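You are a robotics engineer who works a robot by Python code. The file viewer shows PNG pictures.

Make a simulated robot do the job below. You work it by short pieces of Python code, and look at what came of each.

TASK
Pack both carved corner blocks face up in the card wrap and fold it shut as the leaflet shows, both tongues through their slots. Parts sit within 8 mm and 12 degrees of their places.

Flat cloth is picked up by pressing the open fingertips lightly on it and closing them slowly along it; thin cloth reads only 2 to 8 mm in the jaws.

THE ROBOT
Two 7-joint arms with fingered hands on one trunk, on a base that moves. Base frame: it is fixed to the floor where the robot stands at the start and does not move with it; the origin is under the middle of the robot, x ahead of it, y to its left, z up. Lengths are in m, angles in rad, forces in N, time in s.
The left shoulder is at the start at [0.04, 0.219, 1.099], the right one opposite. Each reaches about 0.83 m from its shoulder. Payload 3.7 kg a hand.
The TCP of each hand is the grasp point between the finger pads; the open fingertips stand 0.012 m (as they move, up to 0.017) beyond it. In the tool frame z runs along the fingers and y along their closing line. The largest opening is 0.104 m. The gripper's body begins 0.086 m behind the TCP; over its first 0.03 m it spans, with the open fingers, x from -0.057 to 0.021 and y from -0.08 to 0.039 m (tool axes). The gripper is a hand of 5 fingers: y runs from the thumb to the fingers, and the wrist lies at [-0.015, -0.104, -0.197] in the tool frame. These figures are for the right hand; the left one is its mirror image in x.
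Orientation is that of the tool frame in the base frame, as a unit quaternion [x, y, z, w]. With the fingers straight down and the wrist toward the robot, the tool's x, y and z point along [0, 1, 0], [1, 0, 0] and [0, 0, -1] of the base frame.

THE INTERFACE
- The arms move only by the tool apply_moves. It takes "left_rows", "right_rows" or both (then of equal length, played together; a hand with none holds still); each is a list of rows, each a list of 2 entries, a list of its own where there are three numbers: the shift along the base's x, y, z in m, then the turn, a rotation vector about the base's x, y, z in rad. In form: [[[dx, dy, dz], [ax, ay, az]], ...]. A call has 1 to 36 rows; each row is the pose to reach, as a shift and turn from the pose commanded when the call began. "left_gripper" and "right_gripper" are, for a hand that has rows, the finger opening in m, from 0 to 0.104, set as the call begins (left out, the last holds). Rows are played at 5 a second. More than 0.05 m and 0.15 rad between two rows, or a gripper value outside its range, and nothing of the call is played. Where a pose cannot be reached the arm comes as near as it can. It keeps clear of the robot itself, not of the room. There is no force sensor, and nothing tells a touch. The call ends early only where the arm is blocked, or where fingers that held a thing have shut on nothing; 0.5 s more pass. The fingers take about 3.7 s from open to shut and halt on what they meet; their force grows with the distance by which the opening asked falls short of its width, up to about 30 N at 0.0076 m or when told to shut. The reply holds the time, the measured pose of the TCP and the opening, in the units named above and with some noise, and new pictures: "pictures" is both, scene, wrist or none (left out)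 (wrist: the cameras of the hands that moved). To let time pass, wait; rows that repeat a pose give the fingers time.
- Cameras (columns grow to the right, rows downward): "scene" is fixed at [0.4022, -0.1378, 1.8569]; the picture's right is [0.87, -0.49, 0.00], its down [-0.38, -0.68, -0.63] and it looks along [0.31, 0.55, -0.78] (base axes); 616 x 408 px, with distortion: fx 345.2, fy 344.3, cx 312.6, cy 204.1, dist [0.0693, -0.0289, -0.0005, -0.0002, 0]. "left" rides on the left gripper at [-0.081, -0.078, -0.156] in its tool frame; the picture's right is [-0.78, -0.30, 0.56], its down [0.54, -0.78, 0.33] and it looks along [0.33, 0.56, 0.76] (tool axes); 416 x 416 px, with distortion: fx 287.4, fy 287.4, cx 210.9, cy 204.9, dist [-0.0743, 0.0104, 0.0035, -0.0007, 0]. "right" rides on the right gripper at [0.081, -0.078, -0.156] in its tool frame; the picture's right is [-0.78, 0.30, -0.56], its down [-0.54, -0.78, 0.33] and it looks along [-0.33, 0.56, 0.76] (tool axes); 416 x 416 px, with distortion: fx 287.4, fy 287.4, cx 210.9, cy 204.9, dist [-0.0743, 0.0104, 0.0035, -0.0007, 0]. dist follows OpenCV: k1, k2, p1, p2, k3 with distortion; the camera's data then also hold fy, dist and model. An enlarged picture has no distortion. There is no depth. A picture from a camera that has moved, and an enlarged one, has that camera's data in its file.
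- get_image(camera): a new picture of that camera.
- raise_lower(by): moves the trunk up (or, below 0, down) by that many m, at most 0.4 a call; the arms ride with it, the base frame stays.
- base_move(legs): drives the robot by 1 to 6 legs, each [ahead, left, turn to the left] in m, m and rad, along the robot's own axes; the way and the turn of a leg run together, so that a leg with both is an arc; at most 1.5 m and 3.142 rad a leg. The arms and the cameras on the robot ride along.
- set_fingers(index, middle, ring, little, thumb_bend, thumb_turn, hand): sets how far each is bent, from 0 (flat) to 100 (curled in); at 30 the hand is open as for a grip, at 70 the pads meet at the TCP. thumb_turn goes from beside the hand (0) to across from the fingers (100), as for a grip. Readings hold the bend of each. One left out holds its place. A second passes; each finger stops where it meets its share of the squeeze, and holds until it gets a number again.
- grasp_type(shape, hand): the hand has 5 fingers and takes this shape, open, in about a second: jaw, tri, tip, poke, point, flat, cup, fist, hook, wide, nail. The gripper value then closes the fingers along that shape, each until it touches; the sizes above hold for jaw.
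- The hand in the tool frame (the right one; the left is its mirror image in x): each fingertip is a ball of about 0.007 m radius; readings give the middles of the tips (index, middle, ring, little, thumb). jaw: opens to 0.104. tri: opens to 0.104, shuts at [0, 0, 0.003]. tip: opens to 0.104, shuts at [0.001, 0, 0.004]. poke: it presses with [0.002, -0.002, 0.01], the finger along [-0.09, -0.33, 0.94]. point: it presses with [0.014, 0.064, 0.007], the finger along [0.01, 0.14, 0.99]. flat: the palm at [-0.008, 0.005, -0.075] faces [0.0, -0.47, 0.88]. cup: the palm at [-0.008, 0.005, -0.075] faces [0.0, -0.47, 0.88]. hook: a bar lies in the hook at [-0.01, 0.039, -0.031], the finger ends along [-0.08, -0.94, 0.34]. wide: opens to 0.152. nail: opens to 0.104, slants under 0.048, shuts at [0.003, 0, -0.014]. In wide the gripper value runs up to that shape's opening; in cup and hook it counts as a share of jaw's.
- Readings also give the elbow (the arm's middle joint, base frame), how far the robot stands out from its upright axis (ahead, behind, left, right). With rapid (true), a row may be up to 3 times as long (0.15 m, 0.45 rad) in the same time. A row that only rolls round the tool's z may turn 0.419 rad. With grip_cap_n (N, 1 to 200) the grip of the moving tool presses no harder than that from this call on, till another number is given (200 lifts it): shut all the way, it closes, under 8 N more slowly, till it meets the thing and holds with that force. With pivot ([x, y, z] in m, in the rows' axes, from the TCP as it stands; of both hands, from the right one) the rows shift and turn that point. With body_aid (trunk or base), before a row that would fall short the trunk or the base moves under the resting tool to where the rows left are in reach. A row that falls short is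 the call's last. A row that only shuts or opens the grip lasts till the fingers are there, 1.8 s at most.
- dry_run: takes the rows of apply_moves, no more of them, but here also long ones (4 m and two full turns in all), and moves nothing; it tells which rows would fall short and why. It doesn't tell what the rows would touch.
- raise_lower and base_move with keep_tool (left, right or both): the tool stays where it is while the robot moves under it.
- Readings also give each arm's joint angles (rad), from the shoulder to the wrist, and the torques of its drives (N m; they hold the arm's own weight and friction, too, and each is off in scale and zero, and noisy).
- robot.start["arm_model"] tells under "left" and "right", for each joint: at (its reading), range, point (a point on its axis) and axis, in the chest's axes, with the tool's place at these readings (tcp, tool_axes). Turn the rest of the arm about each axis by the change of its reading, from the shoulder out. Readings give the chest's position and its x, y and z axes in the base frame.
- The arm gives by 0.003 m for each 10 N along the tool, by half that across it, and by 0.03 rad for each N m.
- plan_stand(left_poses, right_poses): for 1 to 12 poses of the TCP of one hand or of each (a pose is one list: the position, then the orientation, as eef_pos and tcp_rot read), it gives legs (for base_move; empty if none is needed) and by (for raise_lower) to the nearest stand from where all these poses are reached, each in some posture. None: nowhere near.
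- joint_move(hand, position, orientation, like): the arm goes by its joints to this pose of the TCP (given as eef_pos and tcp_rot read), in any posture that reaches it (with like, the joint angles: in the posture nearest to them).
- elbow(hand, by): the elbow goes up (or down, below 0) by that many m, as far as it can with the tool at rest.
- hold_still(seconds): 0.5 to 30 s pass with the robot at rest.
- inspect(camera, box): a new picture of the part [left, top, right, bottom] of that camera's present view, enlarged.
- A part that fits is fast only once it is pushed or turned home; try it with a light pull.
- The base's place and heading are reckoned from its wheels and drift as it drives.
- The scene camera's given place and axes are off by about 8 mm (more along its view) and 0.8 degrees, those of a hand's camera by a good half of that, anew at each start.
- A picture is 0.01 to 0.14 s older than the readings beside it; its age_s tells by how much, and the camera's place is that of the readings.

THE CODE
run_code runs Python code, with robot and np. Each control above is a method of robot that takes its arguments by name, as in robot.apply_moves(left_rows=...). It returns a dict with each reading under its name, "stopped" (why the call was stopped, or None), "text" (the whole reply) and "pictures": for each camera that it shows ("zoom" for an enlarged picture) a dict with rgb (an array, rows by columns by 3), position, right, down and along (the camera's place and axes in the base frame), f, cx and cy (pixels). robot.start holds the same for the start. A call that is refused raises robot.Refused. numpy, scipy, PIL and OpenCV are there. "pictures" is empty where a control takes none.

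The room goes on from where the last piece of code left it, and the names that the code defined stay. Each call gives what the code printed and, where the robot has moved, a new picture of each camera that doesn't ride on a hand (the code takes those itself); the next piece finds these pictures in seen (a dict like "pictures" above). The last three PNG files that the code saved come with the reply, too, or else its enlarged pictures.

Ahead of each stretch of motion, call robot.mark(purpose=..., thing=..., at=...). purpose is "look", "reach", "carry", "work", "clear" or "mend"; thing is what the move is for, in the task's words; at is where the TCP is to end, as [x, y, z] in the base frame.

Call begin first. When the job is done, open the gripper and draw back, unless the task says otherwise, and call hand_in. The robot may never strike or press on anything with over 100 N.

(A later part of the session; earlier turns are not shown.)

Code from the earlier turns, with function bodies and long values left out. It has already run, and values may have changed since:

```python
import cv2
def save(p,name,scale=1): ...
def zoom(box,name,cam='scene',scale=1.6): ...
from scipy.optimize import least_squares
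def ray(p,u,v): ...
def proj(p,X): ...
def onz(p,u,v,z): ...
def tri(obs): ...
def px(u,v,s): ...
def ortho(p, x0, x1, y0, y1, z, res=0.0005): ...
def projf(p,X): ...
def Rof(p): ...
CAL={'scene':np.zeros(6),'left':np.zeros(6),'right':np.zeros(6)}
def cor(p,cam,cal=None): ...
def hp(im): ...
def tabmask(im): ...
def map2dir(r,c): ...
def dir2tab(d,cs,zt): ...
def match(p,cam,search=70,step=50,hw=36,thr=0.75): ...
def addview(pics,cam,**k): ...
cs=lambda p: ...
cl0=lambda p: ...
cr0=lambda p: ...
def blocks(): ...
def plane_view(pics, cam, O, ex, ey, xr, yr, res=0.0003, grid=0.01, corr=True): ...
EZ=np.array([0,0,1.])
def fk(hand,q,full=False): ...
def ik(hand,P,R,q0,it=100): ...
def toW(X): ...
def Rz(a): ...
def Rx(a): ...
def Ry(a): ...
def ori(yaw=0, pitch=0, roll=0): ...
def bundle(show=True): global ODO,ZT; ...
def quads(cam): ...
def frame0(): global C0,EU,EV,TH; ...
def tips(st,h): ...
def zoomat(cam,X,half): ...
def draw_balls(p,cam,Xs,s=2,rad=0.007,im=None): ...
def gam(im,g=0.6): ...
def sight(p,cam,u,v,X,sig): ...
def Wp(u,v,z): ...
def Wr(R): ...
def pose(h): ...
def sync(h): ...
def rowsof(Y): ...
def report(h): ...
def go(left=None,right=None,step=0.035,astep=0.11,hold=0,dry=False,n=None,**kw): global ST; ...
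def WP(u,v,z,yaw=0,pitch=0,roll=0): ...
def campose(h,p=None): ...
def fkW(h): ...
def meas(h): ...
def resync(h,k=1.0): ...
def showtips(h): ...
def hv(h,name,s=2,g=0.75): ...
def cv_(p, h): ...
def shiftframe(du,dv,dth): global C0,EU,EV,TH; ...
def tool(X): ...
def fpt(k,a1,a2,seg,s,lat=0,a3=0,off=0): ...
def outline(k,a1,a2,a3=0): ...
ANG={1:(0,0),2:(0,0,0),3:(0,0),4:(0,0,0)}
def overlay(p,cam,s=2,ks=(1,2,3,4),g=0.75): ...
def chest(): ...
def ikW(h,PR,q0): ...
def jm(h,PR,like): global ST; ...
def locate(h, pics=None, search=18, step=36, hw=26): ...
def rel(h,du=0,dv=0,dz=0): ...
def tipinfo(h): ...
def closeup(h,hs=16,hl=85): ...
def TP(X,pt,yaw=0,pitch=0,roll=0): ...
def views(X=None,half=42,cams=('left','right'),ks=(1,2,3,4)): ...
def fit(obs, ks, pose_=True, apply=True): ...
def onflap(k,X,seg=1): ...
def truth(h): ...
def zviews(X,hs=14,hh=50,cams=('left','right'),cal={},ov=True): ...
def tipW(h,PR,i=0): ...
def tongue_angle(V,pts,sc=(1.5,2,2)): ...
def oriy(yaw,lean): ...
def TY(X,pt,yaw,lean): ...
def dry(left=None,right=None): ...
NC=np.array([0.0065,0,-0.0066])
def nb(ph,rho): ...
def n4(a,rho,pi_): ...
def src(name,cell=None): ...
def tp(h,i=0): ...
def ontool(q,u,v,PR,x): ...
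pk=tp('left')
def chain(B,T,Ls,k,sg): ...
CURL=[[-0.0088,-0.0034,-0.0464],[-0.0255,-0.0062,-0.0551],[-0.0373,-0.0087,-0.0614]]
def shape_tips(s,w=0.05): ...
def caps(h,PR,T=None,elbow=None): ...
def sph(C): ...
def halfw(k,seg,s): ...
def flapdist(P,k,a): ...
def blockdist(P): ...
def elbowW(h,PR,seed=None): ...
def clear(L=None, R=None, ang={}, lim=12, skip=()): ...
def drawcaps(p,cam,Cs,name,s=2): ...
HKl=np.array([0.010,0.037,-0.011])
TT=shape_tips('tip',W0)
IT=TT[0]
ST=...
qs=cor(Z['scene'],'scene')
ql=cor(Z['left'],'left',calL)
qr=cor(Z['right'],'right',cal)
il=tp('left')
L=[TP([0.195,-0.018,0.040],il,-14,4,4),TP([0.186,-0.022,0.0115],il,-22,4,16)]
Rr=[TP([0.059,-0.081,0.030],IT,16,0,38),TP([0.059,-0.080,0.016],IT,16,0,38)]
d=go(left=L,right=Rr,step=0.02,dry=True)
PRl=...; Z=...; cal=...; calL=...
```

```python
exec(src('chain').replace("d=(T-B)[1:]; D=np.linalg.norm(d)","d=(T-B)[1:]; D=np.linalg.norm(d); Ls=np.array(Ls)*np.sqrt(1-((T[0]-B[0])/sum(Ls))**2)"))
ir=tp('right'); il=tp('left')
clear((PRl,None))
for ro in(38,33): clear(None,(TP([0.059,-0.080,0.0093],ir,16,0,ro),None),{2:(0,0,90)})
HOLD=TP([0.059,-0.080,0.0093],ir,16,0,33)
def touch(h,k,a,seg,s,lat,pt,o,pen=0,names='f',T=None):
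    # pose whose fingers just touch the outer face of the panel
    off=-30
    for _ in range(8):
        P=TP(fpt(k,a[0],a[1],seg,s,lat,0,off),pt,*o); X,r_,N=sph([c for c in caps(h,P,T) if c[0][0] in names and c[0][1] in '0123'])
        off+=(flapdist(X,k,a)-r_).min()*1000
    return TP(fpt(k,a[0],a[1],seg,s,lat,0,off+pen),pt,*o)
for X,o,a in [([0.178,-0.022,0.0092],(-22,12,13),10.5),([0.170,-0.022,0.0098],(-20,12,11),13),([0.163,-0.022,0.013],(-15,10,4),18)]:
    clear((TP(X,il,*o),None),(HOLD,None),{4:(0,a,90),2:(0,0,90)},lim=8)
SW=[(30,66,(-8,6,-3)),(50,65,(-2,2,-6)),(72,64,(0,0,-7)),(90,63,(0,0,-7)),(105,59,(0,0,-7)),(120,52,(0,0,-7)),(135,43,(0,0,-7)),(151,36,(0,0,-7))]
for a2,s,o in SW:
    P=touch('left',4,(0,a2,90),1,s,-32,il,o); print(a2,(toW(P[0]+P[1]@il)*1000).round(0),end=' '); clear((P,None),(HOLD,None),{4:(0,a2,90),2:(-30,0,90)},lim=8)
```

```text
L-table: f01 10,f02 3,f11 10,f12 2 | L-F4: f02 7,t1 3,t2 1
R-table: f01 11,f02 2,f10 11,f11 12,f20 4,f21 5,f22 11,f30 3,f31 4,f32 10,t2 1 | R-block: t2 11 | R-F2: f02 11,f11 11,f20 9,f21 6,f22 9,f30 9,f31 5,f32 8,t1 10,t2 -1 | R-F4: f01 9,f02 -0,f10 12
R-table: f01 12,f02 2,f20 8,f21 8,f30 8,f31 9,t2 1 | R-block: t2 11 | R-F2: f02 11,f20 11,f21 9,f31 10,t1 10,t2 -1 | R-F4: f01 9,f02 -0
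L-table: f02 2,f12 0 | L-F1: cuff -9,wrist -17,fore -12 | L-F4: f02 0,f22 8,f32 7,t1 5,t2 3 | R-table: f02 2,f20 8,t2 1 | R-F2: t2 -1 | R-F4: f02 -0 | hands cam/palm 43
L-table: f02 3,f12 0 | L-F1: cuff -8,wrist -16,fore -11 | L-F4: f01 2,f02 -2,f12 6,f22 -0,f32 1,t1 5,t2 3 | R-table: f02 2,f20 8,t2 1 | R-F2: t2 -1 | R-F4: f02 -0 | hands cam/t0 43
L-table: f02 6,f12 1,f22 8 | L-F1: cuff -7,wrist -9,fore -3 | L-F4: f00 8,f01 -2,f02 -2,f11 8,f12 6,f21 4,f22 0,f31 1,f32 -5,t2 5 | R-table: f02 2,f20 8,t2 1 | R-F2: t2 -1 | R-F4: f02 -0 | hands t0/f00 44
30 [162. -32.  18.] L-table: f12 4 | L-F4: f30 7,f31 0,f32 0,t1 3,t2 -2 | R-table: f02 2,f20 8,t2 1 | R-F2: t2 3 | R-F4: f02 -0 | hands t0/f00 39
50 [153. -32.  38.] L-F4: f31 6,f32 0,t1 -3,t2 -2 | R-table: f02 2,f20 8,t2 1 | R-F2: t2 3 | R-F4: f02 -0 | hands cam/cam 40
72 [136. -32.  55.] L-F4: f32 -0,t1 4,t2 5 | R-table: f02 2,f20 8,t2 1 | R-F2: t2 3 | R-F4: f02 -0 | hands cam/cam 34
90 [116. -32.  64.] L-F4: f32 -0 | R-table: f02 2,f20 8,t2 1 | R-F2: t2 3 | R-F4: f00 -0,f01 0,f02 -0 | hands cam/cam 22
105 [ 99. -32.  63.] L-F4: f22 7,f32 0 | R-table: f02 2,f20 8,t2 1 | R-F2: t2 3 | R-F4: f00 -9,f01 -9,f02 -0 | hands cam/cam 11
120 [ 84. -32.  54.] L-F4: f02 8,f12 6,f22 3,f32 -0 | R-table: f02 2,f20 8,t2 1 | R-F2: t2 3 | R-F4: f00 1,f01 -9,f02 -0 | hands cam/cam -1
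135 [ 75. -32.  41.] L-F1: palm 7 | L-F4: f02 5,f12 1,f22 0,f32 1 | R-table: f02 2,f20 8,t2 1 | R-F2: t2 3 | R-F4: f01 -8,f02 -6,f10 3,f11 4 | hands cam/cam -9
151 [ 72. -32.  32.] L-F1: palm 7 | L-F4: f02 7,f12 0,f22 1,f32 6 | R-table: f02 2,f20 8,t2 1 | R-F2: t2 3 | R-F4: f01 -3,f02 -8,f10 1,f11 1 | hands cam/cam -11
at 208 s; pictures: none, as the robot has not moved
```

```python
TW=np.array([[0.004,0.0555,-0.002]]+CURL+[[0,-0.0565,-0.002]])
HOLD=TP([0.056,-0.080,0.0093],TW[0],0,0,40)
for X,o,a in [([0.178,-0.022,0.0092],(-18,4,14),10.5),([0.171,-0.022,0.0102],(-15,5,11),13),([0.164,-0.022,0.0135],(-12,5,3),18)]:
    clear((TP(X,il,*o),None),(HOLD,TW),{4:(0,a,90),2:(0,0,90)},lim=8)
SW=[(30,68,(-11,4,-7)),(50,68,(-10,2,-11)),(72,66,(-10,0,-11)),(90,64,(-10,-3,-10)),(105,60,(-10,-7,-9)),(120,53,(-9,-11,-8)),(133,45,(-8,-14,-8)),(151,36,(-7,-16,-8))]
for a2,s,o in SW:
    P=touch('left',4,(0,a2,90),1,s,-28,il,o); print(a2,(toW(P[0]+P[1]@il)*1000).round(0),end=' '); clear((P,None),(HOLD,TW),{4:(0,a2,90),2:(-30,0,90),3:(-30,0)},lim=12,skip=())
```

```text
L-table: f02 2,f12 0 | L-F4: f02 0,f22 5,f32 5,t1 5,t2 1 | R-table: f02 2,f20 5,f21 6,f30 3,f31 4,t2 -1 | R-F2: f20 3,f21 3,f30 1,f31 1,f32 7,t2 5 | R-F3: t2 -4 | R-F4: f02 -0 | hands cam/palm 28
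L-table: f02 3,f12 0 | L-F4: f01 5,f02 -1,f12 6,f22 -2,f31 8,f32 0,t1 5,t2 1 | R-table: f02 2,f20 5,f21 6,f30 3,f31 4,t2 -1 | R-F2: f20 3,f21 3,f30 1,f31 1,f32 7,t2 5 | R-F3: t2 -4 | R-F4: f02 -0 | hands cam/palm 30
L-table: f02 7,f12 1,f22 8 | L-F4: f01 1,f02 -1,f12 7,f21 5,f22 0,f31 1,f32 -3,t2 4 | R-table: f02 2,f20 5,f21 6,f30 3,f31 4,t2 -1 | R-F2: f20 3,f21 3,f30 1,f31 1,f32 7,t2 5 | R-F3: t2 -4 | R-F4: f02 -0 | hands cam/palm 49
30 [162. -28.  23.] L-table: f12 7,f22 12 | L-F1: cuff 8,wrist 10 | L-F4: f01 7,f02 5,f22 12,f31 2,f32 0,t1 9,t2 5 | R-table: f02 2,f20 5,f21 6,f22 11,f30 3,f31 4,f32 10,t2 -1 | R-block: f02 10,t2 9 | R-F2: f02 8,t2 5 | R-F3: t2 -0 | R-F4: f02 -0 | hands t0/f01 72
50 [148. -28.  46.] L-F4: f01 11,f02 3,f22 10,f31 7,f32 0,t1 10,t2 8 | R-table: f02 2,f20 5,f21 6,f22 11,f30 3,f31 4,f32 10,t2 -1 | R-block: f02 10,t2 9 | R-F2: f02 8,t2 5 | R-F3: t2 -0 | R-F4: f02 -0 | hands cam/cam 77
72 [127. -28.  60.] L-F4: f02 3,f12 12,f22 8,f31 11,f32 0,t1 8,t2 8 | R-table: f02 2,f20 5,f21 6,f22 11,f30 3,f31 4,f32 10,t2 -1 | R-block: f02 10,t2 9 | R-F2: f02 8,t2 5 | R-F3: t2 -0 | R-F4: f02 -0 | hands cam/cam 68
90 [106. -28.  65.] L-F4: f02 2,f12 7,f22 5,f32 0,t1 8,t2 9 | R-table: f02 2,f20 5,f21 6,f22 11,f30 3,f31 4,f32 10,t2 -1 | R-block: f02 10,t2 9 | R-F2: f02 8,t2 5 | R-F3: t2 -0 | R-F4: f02 -0 | hands cam/cam 60
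105 [ 88. -28.  61.] L-F4: f02 -0,f12 2,f22 2,f32 0,t1 7,t2 8 | R-table: f02 2,f20 5,f21 6,f22 11,f30 3,f31 4,f32 10,t2 -1 | R-block: f02 10,t2 9 | R-F2: f02 8,t2 5 | R-F3: t2 -0 | R-F4: f02 -0 | hands t2/f00 54
120 [ 78. -28.  52.] L-F4: f02 1,f12 -0,f22 2,f32 4,t1 11 | R-table: f02 2,f20 5,f21 6,f22 11,f30 3,f31 4,f32 10,t2 -1 | R-block: f02 10,t2 9 | R-F2: f02 8,t2 5 | R-F3: t2 -0 | R-F4: f00 9,f01 7,f02 -0 | hands t2/f00 42
133 [ 74. -28.  43.] L-F4: f02 4,f12 0,f22 3,f32 8 | R-table: f02 2,f20 5,f21 6,f22 11,f30 3,f31 4,f32 10,t2 -1 | R-block: f02 10,t2 9 | R-F2: f02 8,t2 5 | R-F3: t2 -0 | R-F4: f00 7,f01 -1,f02 -0 | hands t2/f00 36
151 [ 72. -28.  32.] L-F4: f02 7,f11 11,f12 0,f22 4 | R-table: f02 2,f20 5,f21 6,f22 11,f30 3,f31 4,f32 10,t2 -1 | R-block: f02 10,t2 9 | R-F2: f02 8,t2 5 | R-F3: t2 -0 | R-F4: f01 -6,f02 -8 | hands t2/f01 31
at 208 s; pictures: none, as the robot has not moved
```

```python
def two(h,A,B,roll,i=0,j=4,dr=0.0005):
    # pose with tip i at A and tip j toward B (same height + dr)
    a,b=tp(h,i),tp(h,j); A=np.array(A); d=np.array([B[0]-A[0],B[1]-A[1],0.]); d/=np.linalg.norm(d); d=d*np.linalg.norm(a-b)+[0,0,dr]
    x=least_squares(lambda x:(ori(x[0],x[1],roll)@(b-a)-d)*1000,[0,0]).x
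    return TP(A,a,x[0],x[1],roll)
P=WP(0.002,-0.078,0.018,0,0,35)
robot.mark(purpose='reach',thing='right edge of the card wrap',at=list(P[0]))
r=go(right=[P],step=0.008,right_gripper=0.097,hold=1)
tipinfo('right'); cal,PR=truth('right')
HOLD=two('right',[0.056,-0.0795,0.0093],[-0.056,-0.0795],35); print(tipW('right',HOLD,0),tipW('right',HOLD,4)); clear(None,(HOLD,None),lim=8)
```

```text
right W [  2.5 -78.7  17.1] err [ 0.7 -0.6 -0.9] aerr 0.4 w 0.0917 q [ 1.    0.68 -1.4   1.97  0.4  -0.97  1.84] elbow [-0.17 -0.49  0.19]
right tq [12.29, -0.18, 7.37, 2.72, -0.82, 0.34, 0.02] idx [0.0014, 0.0558, 0.0025] th [0.0003, -0.0556, 0.0026] w 0.0917
right 199 true TCP [  1.9 -77.8  17.1]
[ 56.  -79.5   9.3] [-55.4 -79.5   9.8]
R-table: f02 2,t2 2 | R-F2: f20 7,f21 8,f30 5,f31 5,t2 8 | R-F3: t2 -1 | R-F4: f02 -0
at 209 s; pictures: scene, 1029_zoom.png, 1030_zoom.png, 1031_zoom.png
```

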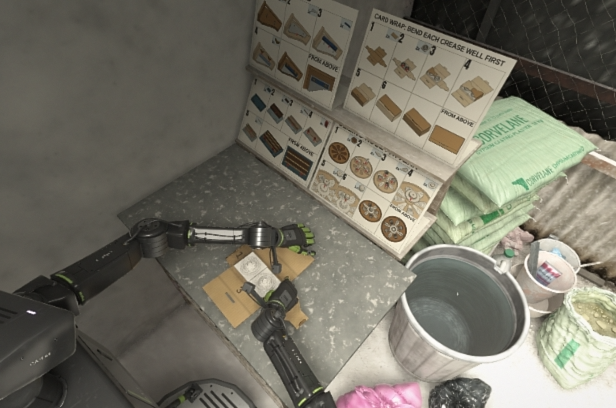

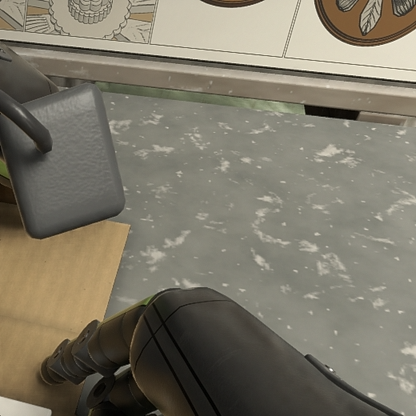

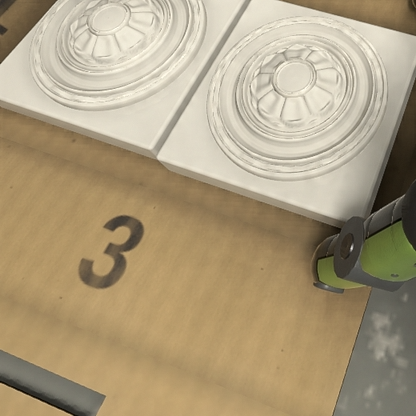

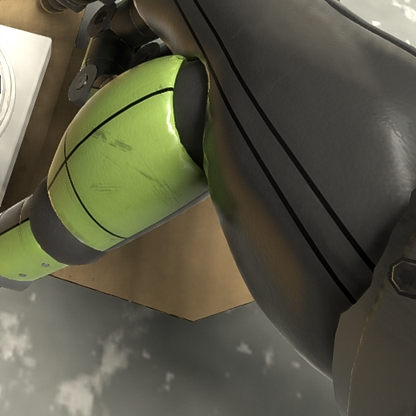

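```python
c_,PRl=truth('left')
robot.mark(purpose='work',thing='outer crease of flap 4',at=list(touch('left',4,(0,50,90),1,68,-28,il,(-10,2,-11))[0]))
r=go(right=[(HOLD[0]-0.006*EZ,HOLD[1])],left=[TP([0.181,-0.022,0.0096],il,-19,4,14.5)],step=0.005)
tipinfo('right')
L=[TP([0.177,-0.022,0.0094],il,-18,4,14),TP([0.171,-0.022,0.0104],il,-15,5,11),TP([0.164,-0.023,0.0140],il,-13,5,3)]+[touch('left',4,(0,a2,90),1,s,-28,il,o) for a2,s,o in SW[:2]]
r=go(left=L,step=0.007,astep=0.06)
calL,PRl=locate('left'); print([tipW('left',PRl,i) for i in range(4)])
ANG[4]=(0,50,88)
Z=zviews((0.11,-0.02,0.03),44,130,cal={'left':calL})
```

```text
left 107 true TCP [161.2   0.7  -5.4]
left W [154.    1.6  -5.4] err [-0.   0.8  1.3] aerr 0.3 w 0.0398 q [ 1.23  0.24 -1.45  1.14  0.68 -0.93  0.55] elbow [-0.2   0.19  0.22]
right W [  0.6 -81.6  12.6] err [0.4 0.2 7.5] aerr 0.5 w 0.0912 q [ 0.99  0.68 -1.4   1.97  0.41 -0.96  1.84] elbow [-0.17 -0.49  0.18]
right tq [7.48, 2.49, 2.35, 0.0, -0.05, -1.04, -0.31] idx [0.0003, 0.0573, 0.0022] th [0.0013, -0.0556, 0.002] w 0.0912
left W [119.8 -14.3  32.4] err [3.2 4.  5.5] aerr 1.8 w 0.0398 q [ 1.2   0.38 -1.3   1.31  0.93 -0.96  0.7 ] elbow [-0.22  0.23  0.22]
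left 121 true TCP [119.3 -15.2  32. ]
[array([155.8, -26.7,  53.3]), array([157.7,  -9.4,  41.7]), array([155.3,  10.5,  43. ]), array([143.8,  31.3,  52.8])]
at 217 s; pictures: scene, a.png, b.png, c.png
```

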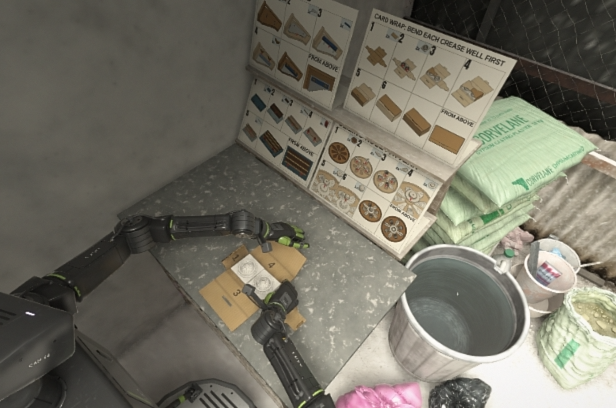

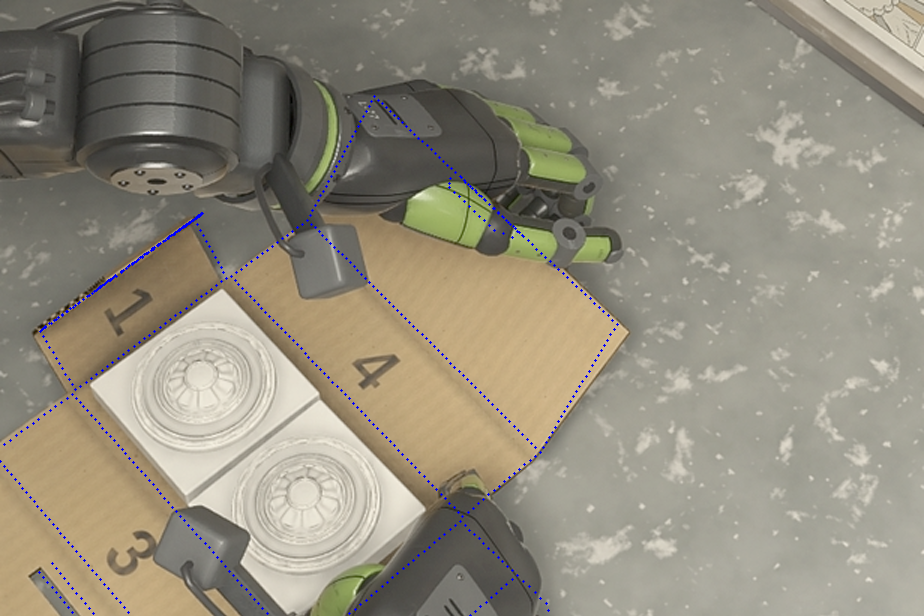

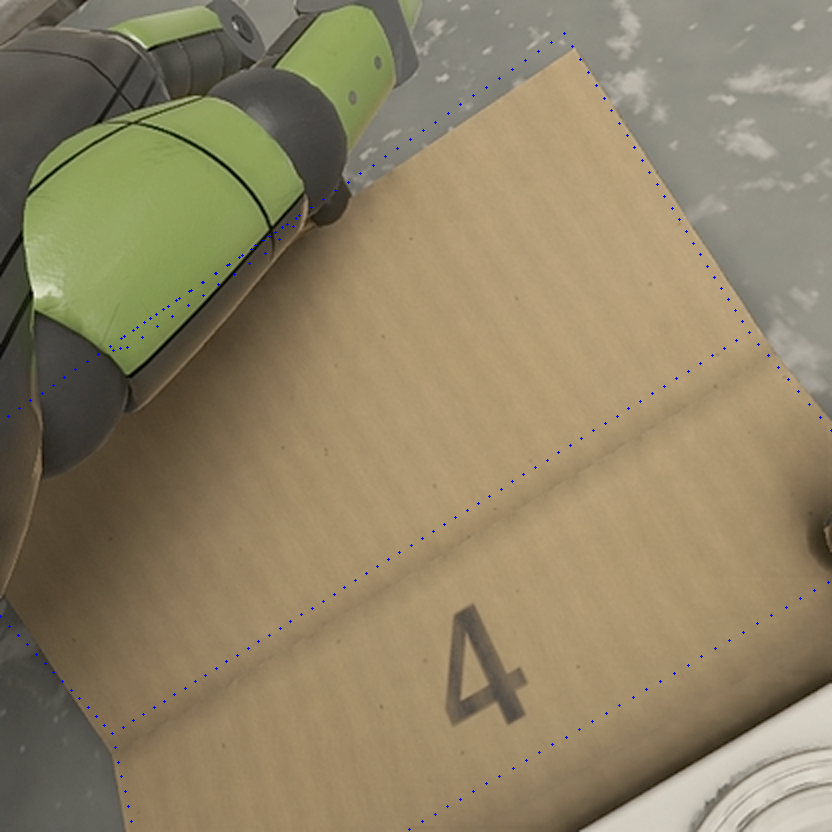

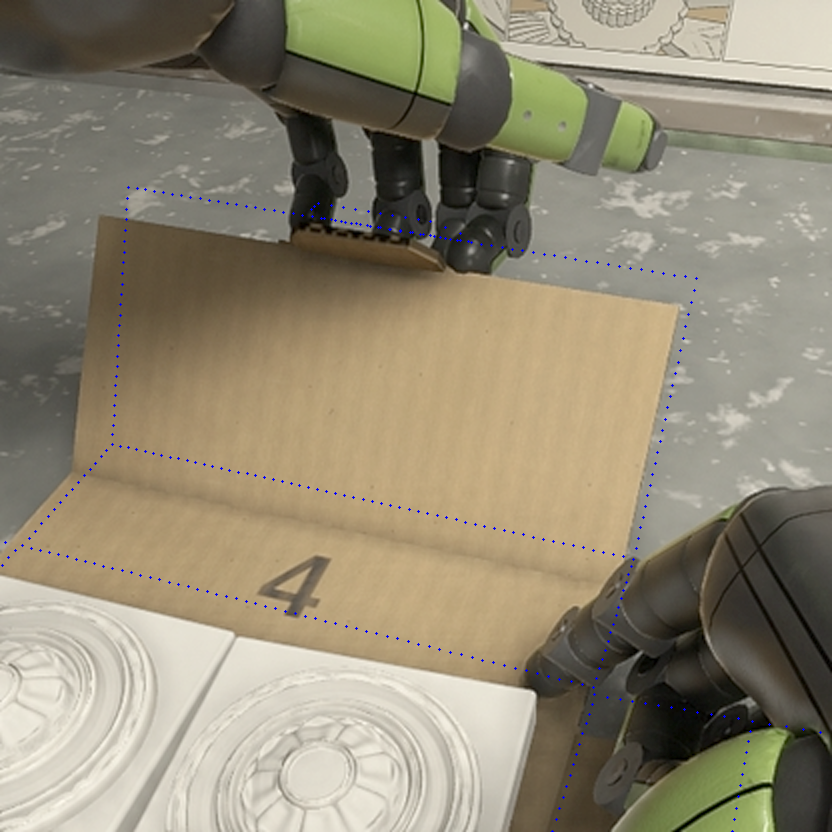

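```python
tipinfo('left'); print(ST['left_fingertips'],ST['left_bend']); tipinfo('right')
cal,PR=locate('right'); print(tipW('right',PR,0),tipW('right',PR,4))
qs=cor(Z['scene'],'scene'); ql=cor(Z['left'],'left',calL); qr=cor(Z['right'],'right',cal)
x=fit([(qs,1.5,629,332,4,1,77.2,-88.4,1.1),(ql,2,573,49,4,1,77.2,-88.4,1.1),(qr,2,678,305,4,1,77.2,-88.4,1.1),(qr,2,99,215,4,1,77.2,88.4,1.1),(qr,2,74,472,4,1,0,88.4,1.1),(ql,2,114,755,4,1,0,88.4,1.1),(qs,1.5,543,455,4,1,0,-88.4,1.1),(qs,1.5,40,568,3,1,11.5,-23,1.1)],[4])
ANG[4]=(*ANG[4][:2],88)
print([onflap(4,PRl[0]+PRl[1]@tp('left',i)) for i in range(4)]); print(tipW('right',PR,0),tipW('right',PR,4))
p=zoomat('right',Wp(0.15,0,0.05),35); save(gam(p['rgb'],0.6) if True else p,'a.png',2)
```

```text
left tq [8.05, -0.84, 4.57, 3.35, 1.96, -0.46, 0.34] idx [-0.0086, 0.0385, -0.019] th [-0.0489, 0.0482, -0.042] w 0.0398
[[-0.0086, 0.0385, -0.019], [0.0104, 0.0372, -0.0105], [0.0292, 0.0316, -0.0151], [0.0458, 0.0171, -0.0283], [-0.0489, 0.0482, -0.042]] [54.0, 53.0, 57.0, 71.0, 79.0, 13.0]
right tq [5.99, 1.06, 0.99, -0.58, 0.56, -0.72, -0.31] idx [0.0003, 0.0476, 0.0052] th [0.0002, -0.0544, 0.0016] w 0.0859
right 262 true TCP [ -1.2 -80.6  14.5]
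[ 46.4 -77.4  10.6] [-55.6 -79.5  13.1]
shift [-4.46 -0.85  1.53] {4: [-4.0, 50.0, 88.0]} res mm [8.  4.  2.5 5.9 7.9 4.1 4.9 4.2]
frame [0.5006 0.3861 0.8385] 13.940191137411812
[array([ 84.2, -30.1,  -7.5]), array([ 77.5, -12.9, -17.2]), array([ 77.1,   7.1, -15. ]), array([76.6, 28.2, -0.3])]
[ 48.8 -77.9  10.6] [-53.2 -77.3  13.1]
at 221 s; pictures: a.png
```

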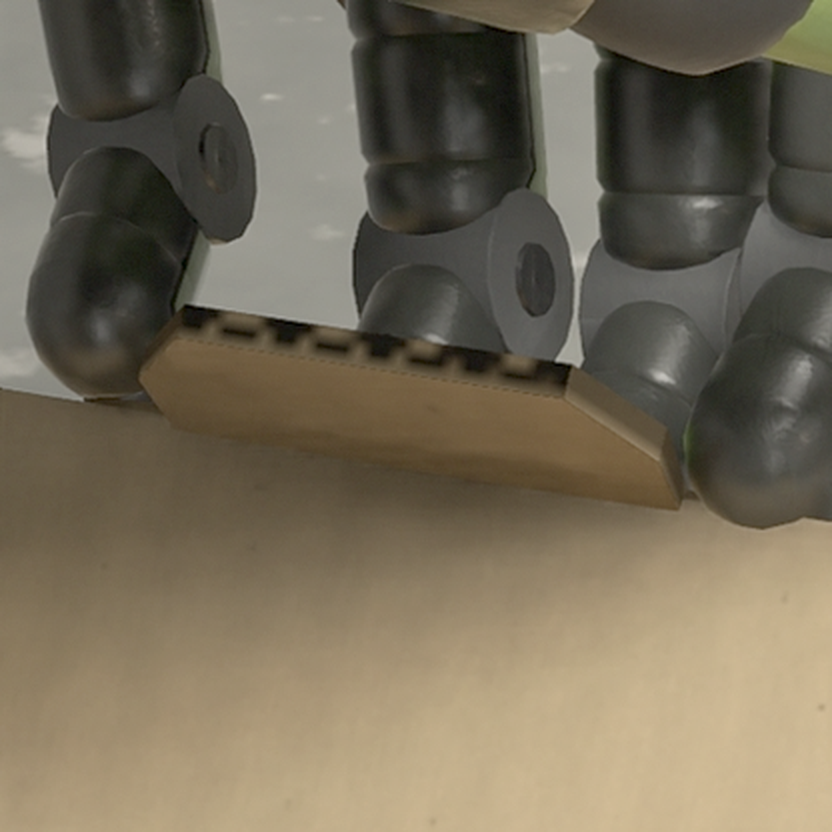

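```python
P=TP([0.176,-0.026,0.024],il,-8,3,-5)
robot.mark(purpose='mend',thing='flap 4',at=list(P[0]))
r=go(left=[TP([0.163,-0.029,0.052],il,-10,2,-10),TP([0.173,-0.028,0.040],il,-9,2,-7),P],step=0.008,astep=0.06)
calL,PRl=locate('left'); cal,PR=locate('right'); print([tipW('left',PRl,i) for i in range(4)]); print(tipW('right',PR,0),tipW('right',PR,4)); tipinfo('left'); tipinfo('right')
ANG[4]=(0,24,88)
Z=zviews((0.10,-0.02,0.02),48,130,cal={'left':calL,'right':cal})
```

```text
left W [142.7 -13.7   8.1] err [-1.3  0.8  3.1] aerr 0.2 w 0.0398 q [ 1.2   0.3  -1.35  1.2   0.82 -0.94  0.76] elbow [-0.19  0.22  0.22]
left 76 true TCP [142.7 -14.4   6.3]
right 217 true TCP [  1.7 -79.7  14.2]
[array([173.6, -24.6,  25.3]), array([180.4,  -7. ,  17.3]), array([176.7,  10.3,  21.1]), array([169.3,  32.4,  33.7])]
[ 47.3 -77.6  10.7] [-50.4 -75.5  13.5]
left tq [12.71, 0.24, 7.14, 2.31, -0.45, 0.77, 0.05] idx [-0.0075, 0.0329, -0.0169] th [-0.0489, 0.0482, -0.042] w 0.0398
right tq [7.42, 2.37, 2.06, -1.74, 0.19, -1.12, -0.08] idx [0.0005, 0.0455, 0.0051] th [0.0021, -0.0522, 0.0019] w 0.0825
at 228 s; pictures: scene, a.png, b.png, c.png
```

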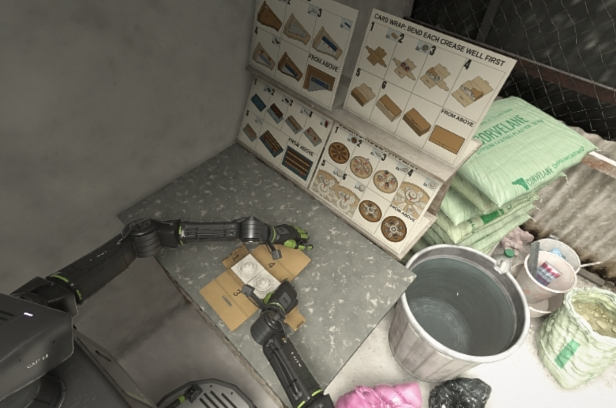

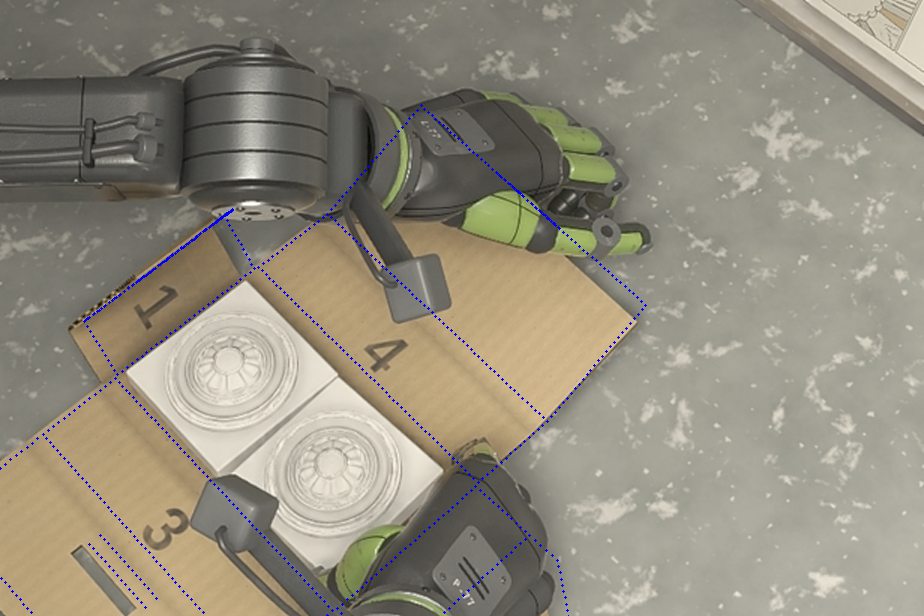

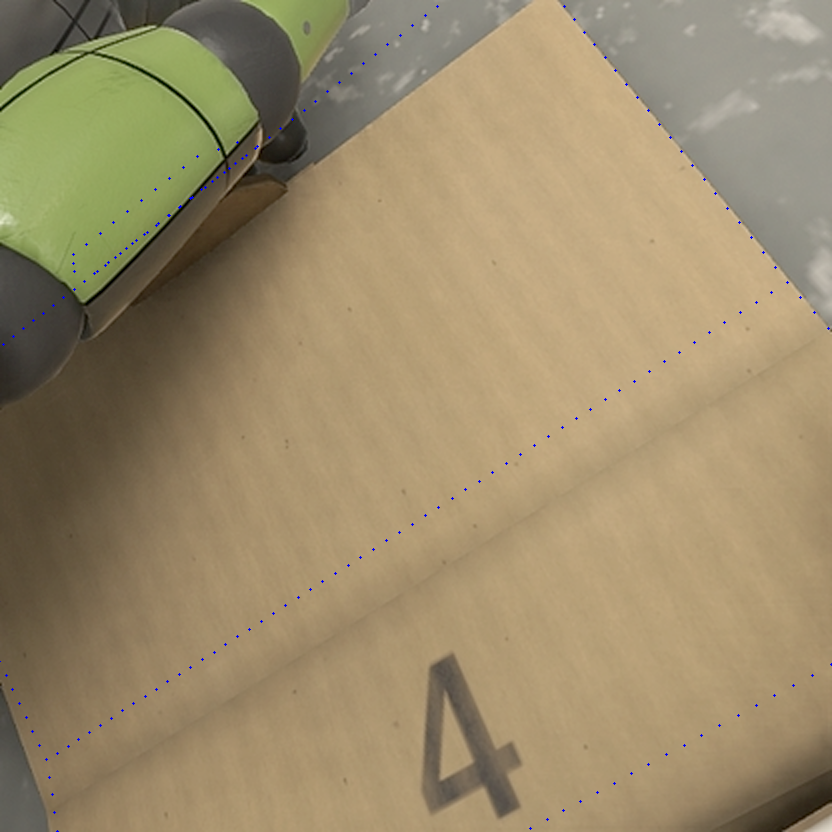

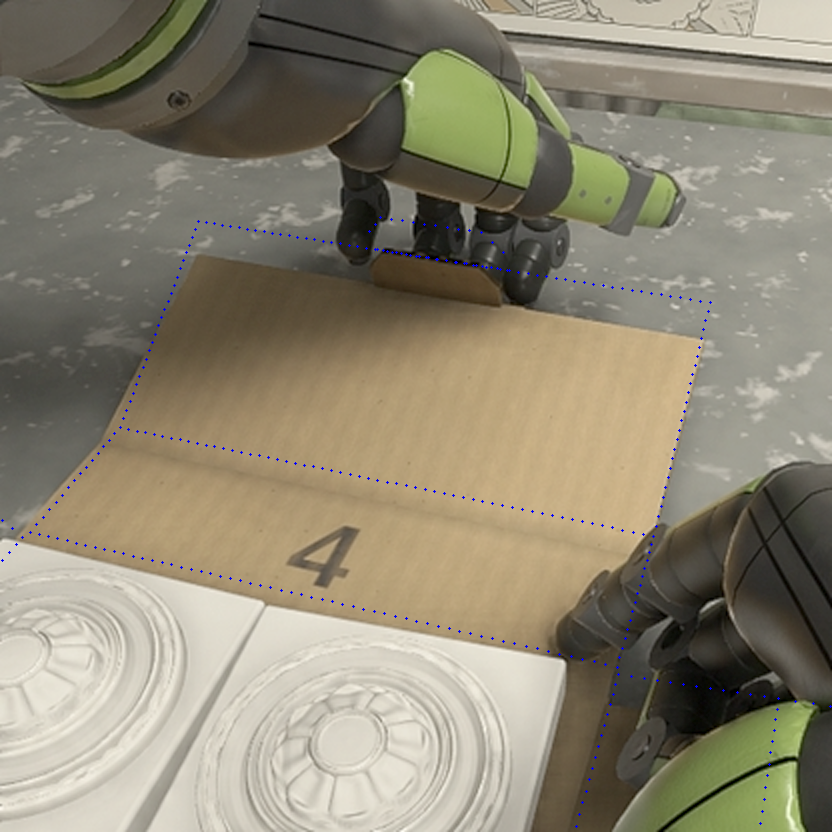

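```python
qs=cor(Z['scene'],'scene'); ql=cor(Z['left'],'left',calL); qr=cor(Z['right'],'right',cal)
x=fit([(qs,1.5,637,321,4,1,77.2,-88.4,1.1),(qr,2,703,339,4,1,77.2,-88.4,1.1),(qr,2,197,254,4,1,77.2,88.4,1.1),(qr,2,102,443,4,1,0,88.4,1.1),(ql,2,43,811,4,1,0,88.4,1.1),(qs,1.5,82,545,3,1,11.5,-23,1.1),(ql,2,286,192,4,1,77.1,-22.5,1.1),(qr,2,500,306,4,1,77.1,-22.5,1.1),(qs,1.5,102,381,3,0,0,-88.4,1.1)],[4])
ANG[4]=(*ANG[4][:2],88)
print([onflap(4,PRl[0]+PRl[1]@tp('left',i)) for i in range(4)]); print(tipW('right',PR,0),tipW('right',PR,4))
ml=tp('left',1)
for o in[(-10,-6,-13),(-10,-6,-15),(-12,-3,-13)]:
    P=TP([0.178,-0.012,0.0085],ml,*o); print(o,[onflap(4,P[0]+P[1]@tp('left',i)) for i in range(4)]); clear((P,None),lim=6)
```

```text
shift [-8.68  1.5  -0.39] {4: [0.1, 16.3, 88.0]} res mm [0.8 0.7 0.1 0.8 0.8 1.6 0.9 0.3 2.3]
frame [0.4918 0.3854 0.8385] 13.553128226136545
[array([ 89.9, -24.9,  -1.5]), array([ 94. ,  -7.3, -11.1]), array([91.5, 10. , -6.3]), array([87.8, 32.1,  7.9])]
[ 56.5 -78.7  10.7] [-41.2 -77.2  13.5]
(-10, -6, -13) [array([ 78.1, -28.2,  -4.1]), array([ 80.9, -12. , -16.3]), array([ 79.5,   5.8, -13.5]), array([78.7, 29.6, -1.7])]
L-table: f12 2,f22 4 | L-F4: f02 -4,f22 5,f32 -6
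(-10, -6, -15) [array([ 78.4, -27.8,  -3.5]), array([ 80.9, -12. , -16.3]), array([ 79.4,   5.9, -14. ]), array([78.4, 30. , -3.1])]
L-table: f12 2,f22 3 | L-F4: f02 -5,f22 6,f32 -5
(-12, -3, -13) [array([ 77.2, -27.9,  -4. ]), array([ 80.9, -12. , -16.3]), array([ 79.7,   5.9, -13.8]), array([78.8, 29.8, -2.5])]
L-table: f12 2,f22 4 | L-F4: f02 -4,f22 6,f32 -6
at 228 s; pictures: none, as the robot has not moved
```

```python
il=tp('left')
L=[TP([0.183,-0.027,0.020],il,-17,0,0),TP([0.178,-0.028,0.0125],il,-25,0,7),TP([0.165,-0.028,0.0125],il,-26,-2,7)]
for P in L: print([onflap(4,P[0]+P[1]@tp('left',i)) for i in range(4)]); clear((P,None),(PR,None),lim=7,skip=())
SW=[(28,68,(-26,-3,-2)),(48,66,(-22,-4,-8)),(70,65,(-15,-5,-10)),(90,63,(-11,-6,-10)),(105,60,(-10,-8,-9)),(120,53,(-9,-11,-8)),(133,45,(-8,-14,-8)),(151,36,(-7,-16,-8))]
a0=ANG[4]
for a2,s,o in SW[:4]:
    ANG[4]=(0,a2,88); P=touch('left',4,ANG[4],1,s,-28,il,o); print(a2,[onflap(4,P[0]+P[1]@tp('left',i)) for i in range(4)]); clear((P,None),lim=7)
ANG[4]=a0
```

```text
[array([ 88.9, -27. ,  -6.7]), array([ 96. , -10. , -15.6]), array([ 96.8,   7.2, -10. ]), array([97.5, 28.8,  5.3])]
L-table: f12 7 | L-F4: f02 5 | R-table: f02 4,t2 5 | R-block: t2 -6 | R-F3: t2 5 | R-F4: f02 1 | hands cam/palm 59
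[array([ 82. , -28. , -12.5]), array([ 92.2, -11.8, -19.8]), array([ 95.5,   4.6, -12.9]), array([99. , 24.7,  3.9])]
L-table: f02 6,f12 1 | L-F4: f02 5,t1 5,t2 0 | R-table: f02 4,t2 5 | R-block: t2 -6 | R-F3: t2 5 | R-F4: f02 1 | hands cam/palm 46
[array([ 69.5, -28. ,  -8.8]), array([ 79.8, -11.9, -16.3]), array([83.6,  4.3, -9.4]), array([87.9, 24.2,  7.6])]
L-table: f02 6,f12 1 | L-F4: f01 1,f02 -0,f22 3,f32 1,t2 2 | R-table: f02 4,t2 5 | R-block: t2 -6 | R-F3: t2 5 | R-F4: f02 1 | hands cam/palm 49
28 [array([ 68. , -28. ,  -8.2]), array([ 74.6, -12.7, -20. ]), array([ 79.1,   4.4, -16.4]), array([86.7, 26.5, -3.7])]
L-F4: f01 3,f02 0,f32 1,t2 7
48 [array([ 66. , -28. ,  -8.2]), array([ 65.7, -12.7, -21.7]), array([ 69.3,   5. , -20.3]), array([ 78.7,  28.2, -11.8])]
L-F4: f02 0,f32 4,t2 6
70 [array([ 65. , -28. ,  -8.2]), array([ 58.2, -11.9, -18.8]), array([ 61. ,   5.9, -17.1]), array([ 71.5,  29.3, -10.6])]
L-F4: f02 0,f32 2
90 [array([ 63. , -28. ,  -8.2]), array([ 52.9, -11.4, -14.6]), array([ 56.2,   6.3, -12.8]), array([68.4, 29.5, -9. ])]
L-F4: f02 0,f12 6,f22 5,f32 1
at 228 s; pictures: none, as the robot has not moved
```

```python
def blk(im,q,s,z=0.0153):
    for v0 in(-.042,.042):
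        c=np.array([Wp(a*.039,v0+b*.039,z) for a,b in((1,1),(1,-1),(-1,-1),(-1,1))])
        for a_,b_ in zip(c,np.roll(c,1,0)):
            for u,v in (projf(q,np.linspace(a_,b_,27))+0.5)*s-0.5:
                if abs(u)<5000 and abs(v)<5000: cv2.circle(im,(int(round(u)),int(round(v))),1,(255,0,0),-1)
    return im
p=zoomat('right',Wp(0,-0.03,0.01),125); k=CAL['right']; CAL['right']=cal; im=overlay(p,'right',2); CAL['right']=k; save(blk(im,cor(p,'right',cal),2),'b.png')
S=zoomat('scene',Wp(0,0,0.01),28); save(blk(overlay(S,'scene',2),cor(S,'scene'),2),'a.png')
```

```text
at 230 s; pictures: b.png, a.png
```

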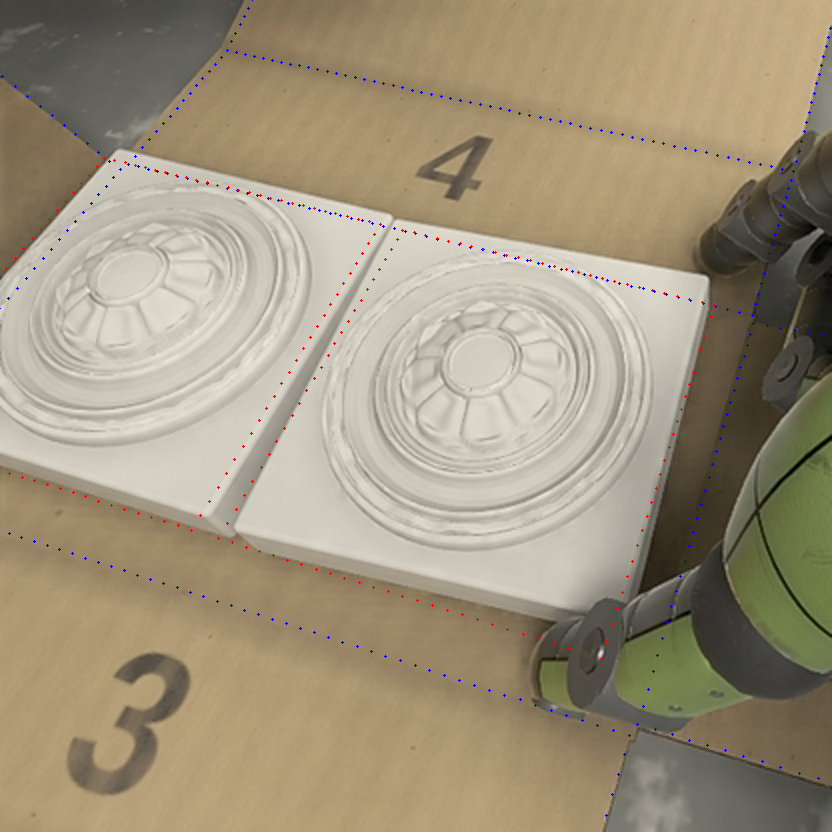

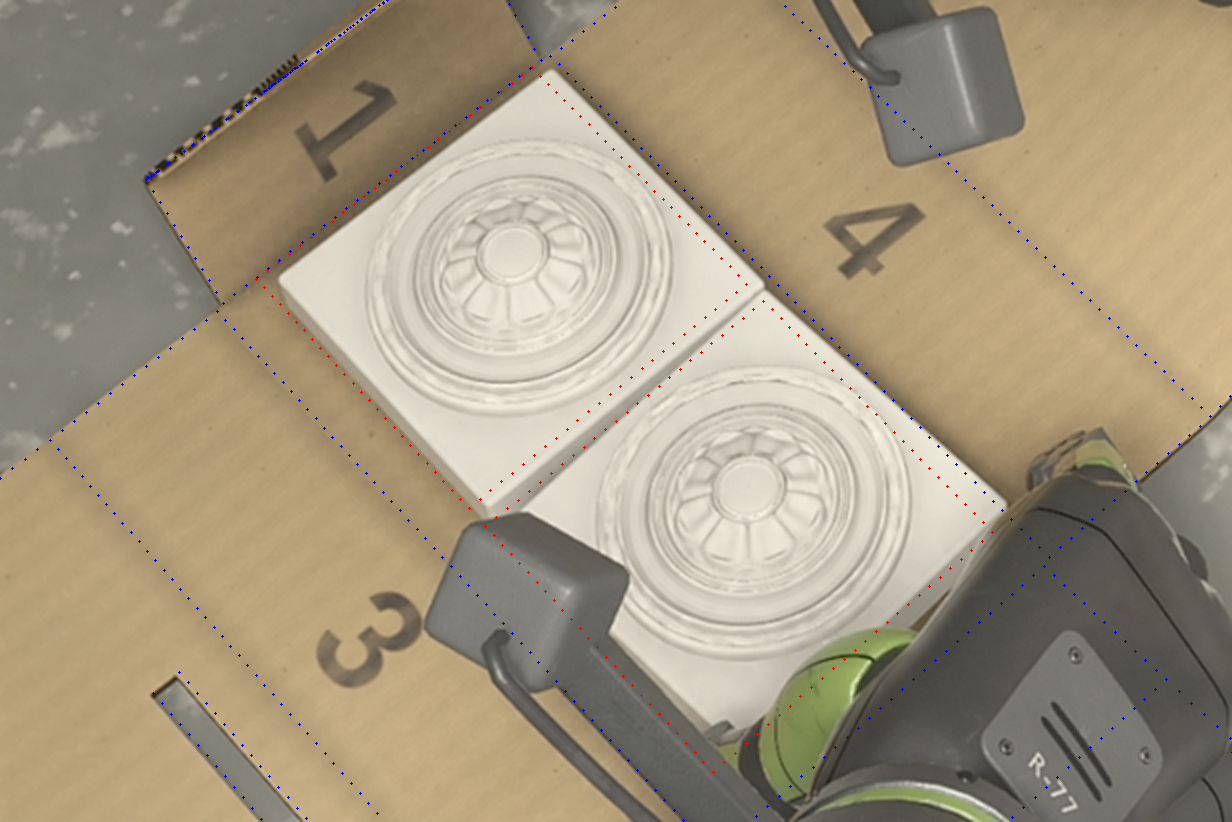

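```python
ir=np.array([0.0014,0.0558,0.0025]); Rh=Wr(ori(0,0.5,35))
H=lambda du,dv,z:(Wp(0.057+du,-0.0795+dv,z)-Rh@ir,Rh)
robot.mark(purpose='mend',thing='right edge of the card wrap',at=list(H(0,0,0.0035)[0]))
r=go(right=[H(0.008,0,0.011),H(0.003,0,0.0135),H(0,0,0.010),H(0,0,0.0035)],left=L[:2],step=0.005,astep=0.06)
calL,PRl=locate('left'); cal,PR=locate('right'); print([onflap(4,PRl[0]+PRl[1]@tp('left',i)) for i in range(4)],tipW('left',PRl,1)); print(tipW('right',PR,0),tipW('right',PR,4)); tipinfo('left'); tipinfo('right')
Z=zviews((0.10,-0.02,0.02),48,130,cal={'left':calL,'right':cal})
```

```text
left W [152.3  -5.1  -1.5] err [0.  0.4 1.9] aerr 0.5 w 0.0398 q [ 1.24  0.28 -1.41  1.13  0.94 -0.92  0.35] elbow [-0.18  0.21  0.23]
right W [  2.9 -82.8  12.7] err [ 2.  -0.6  8.4] aerr 0.7 w 0.0951 q [ 0.98  0.7  -1.41  2.    0.37 -0.96  1.85] elbow [-0.17 -0.49  0.18]
left 83 true TCP [151.8  -4.6  -3. ]
right 261 true TCP [  2.4 -83.   12.2]
[array([ 81.8, -27.2, -12.4]), array([ 92. , -11. , -19.8]), array([ 95.4,   5.4, -12.9]), array([99. , 25.5,  3.9])] [189.6 -11.    8.3]
[ 50.5 -79.7   8.8] [-55.3 -79.4  11.6]
left tq [13.6, -1.13, 6.92, 1.71, -0.27, 0.91, 0.05] idx [-0.0075, 0.0329, -0.0169] th [-0.0489, 0.0482, -0.042] w 0.0398
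right tq [6.07, 1.04, 0.44, 0.57, 0.69, -0.56, -0.41] idx [0.0007, 0.048, 0.0051] th [0.0028, -0.0577, 0.0021] w 0.0951
at 232 s; pictures: scene, a.png, b.png, c.png
```

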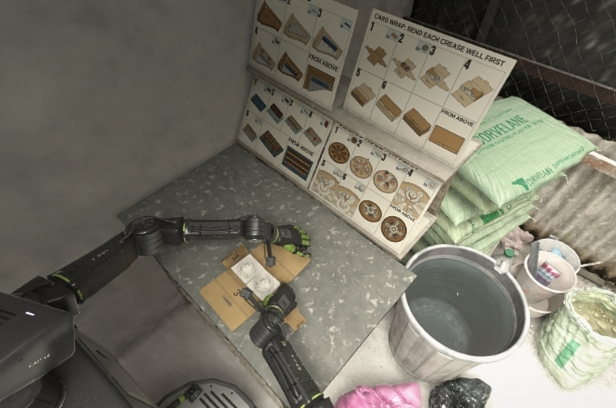

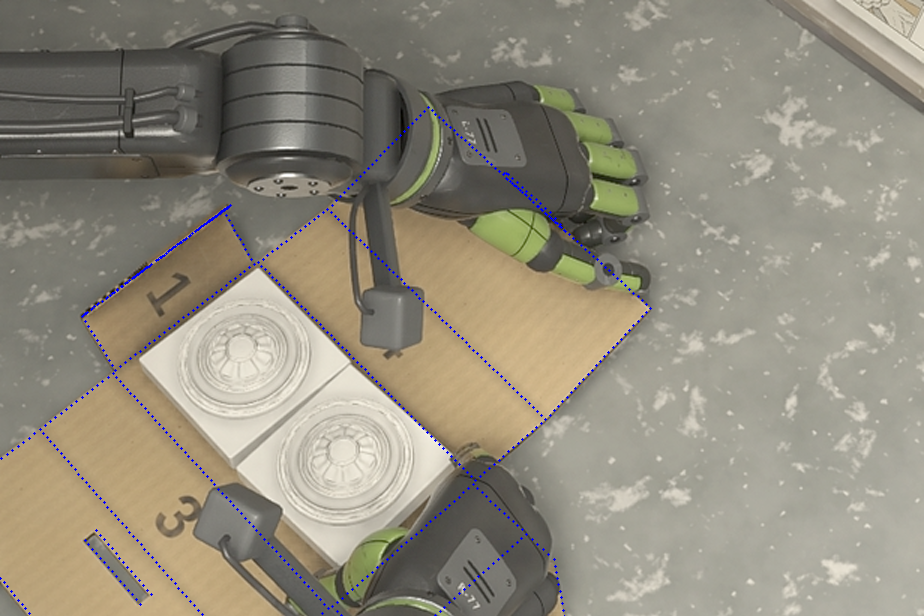

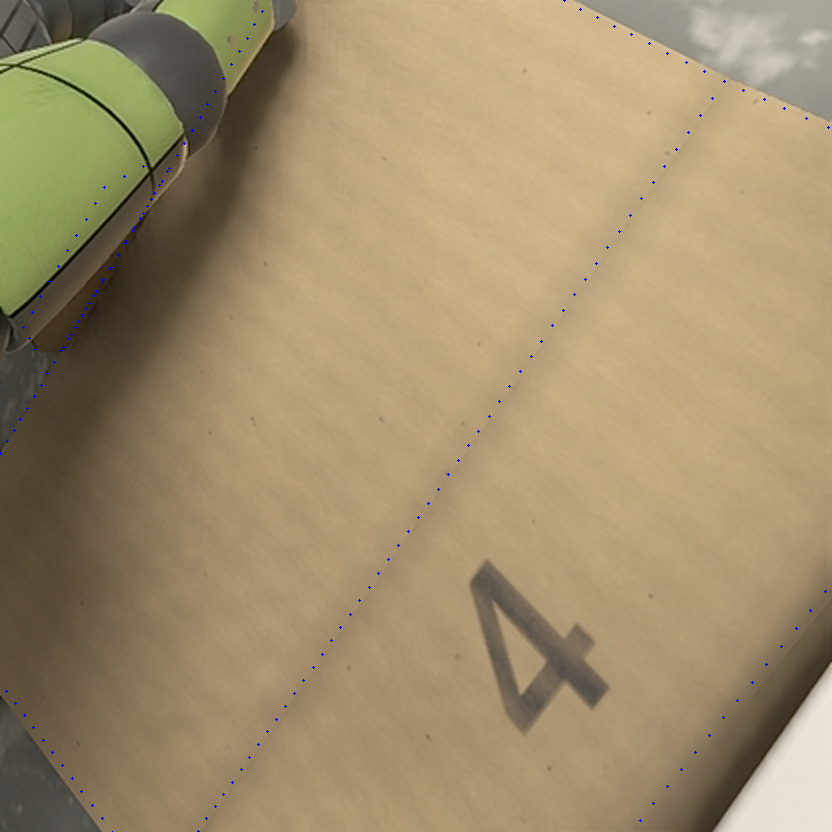

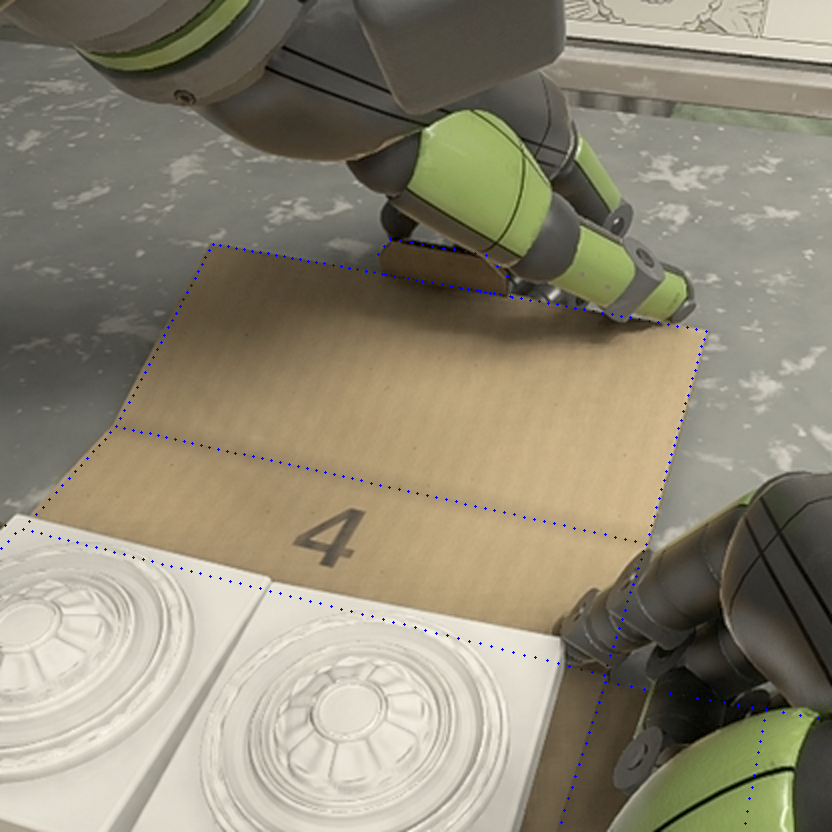

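```python
Rh=Wr(ori(8,0.5,35))
H=lambda u,v,z:(Wp(u,v,z)-Rh@ir,Rh)
clear(None,(H(0.072,-0.079,0.0093),None),{4:(0,120,88)},lim=8)
r=go(right=[rel('right',0,0,0.013),H(0.060,-0.080,0.020),H(0.072,-0.079,0.017),H(0.072,-0.0785,0.0035)],step=0.009)
cal,PR=locate('right'); print(tipW('right',PR,0),tipW('right',PR,4)); tipinfo('right')
if tipW('right',PR,0)[0]>62:
    W_=[L[2]]+[touch('left',4,(0,a2,88),1,s,-28,il,o) for a2,s,o in SW[:2]]
    robot.mark(purpose='work',thing='outer crease of flap 4',at=list(W_[-1][0]))
    r=go(left=W_,step=0.008,astep=0.06)
    calL,PRl=locate('left'); ANG[4]=(0,48,88); print([onflap(4,PRl[0]+PRl[1]@tp('left',i)) for i in range(4)]); tipinfo('left')
    Z=zviews((0.10,-0.02,0.03),48,130,cal={'left':calL,'right':cal})
```

```text
R-table: f02 -0,t2 2 | R-block: t2 4 | R-F2: f20 6,f21 7,f30 3,f31 4,t2 -1 | R-F3: t2 3 | R-F4: f00 1,f01 -1,f02 -3
right W [ 19.3 -90.6  12.3] err [ 2.7 -1.4  8. ] aerr 0.2 w 0.0996 q [ 1.07  0.74 -1.47  1.9   0.57 -0.76  1.65] elbow [-0.17 -0.5   0.2 ]
right 232 true TCP [ 18.8 -90.7  11.5]
[ 74.2 -81.5   9.2] [-39.7 -96.2  11.3]
right tq [7.66, -0.19, 2.85, 1.37, -0.12, -0.35, -0.25] idx [0.0, 0.0562, 0.0027] th [0.0019, -0.0587, 0.0018] w 0.0996
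left W [117.4  -9.   32.1] err [0.6 1.4 2.8] aerr 0.6 w 0.0401 q [ 1.26  0.37 -1.33  1.23  1.19 -1.01  0.37] elbow [-0.19  0.24  0.24]
left 128 true TCP [116.2  -9.3  30. ]
[array([ 66.9, -27.8,  -9.1]), array([ 65.7, -11.6, -21.4]), array([ 69.3,   6.1, -19.8]), array([ 78.8,  29.3, -11.3])]
left tq [13.5, -0.19, 7.69, 2.4, 0.36, 0.74, -0.03] idx [-0.0078, 0.0345, -0.0167] th [-0.0489, 0.0482, -0.042] w 0.0401
at 236 s; pictures: scene, a.png, b.png, c.png
```

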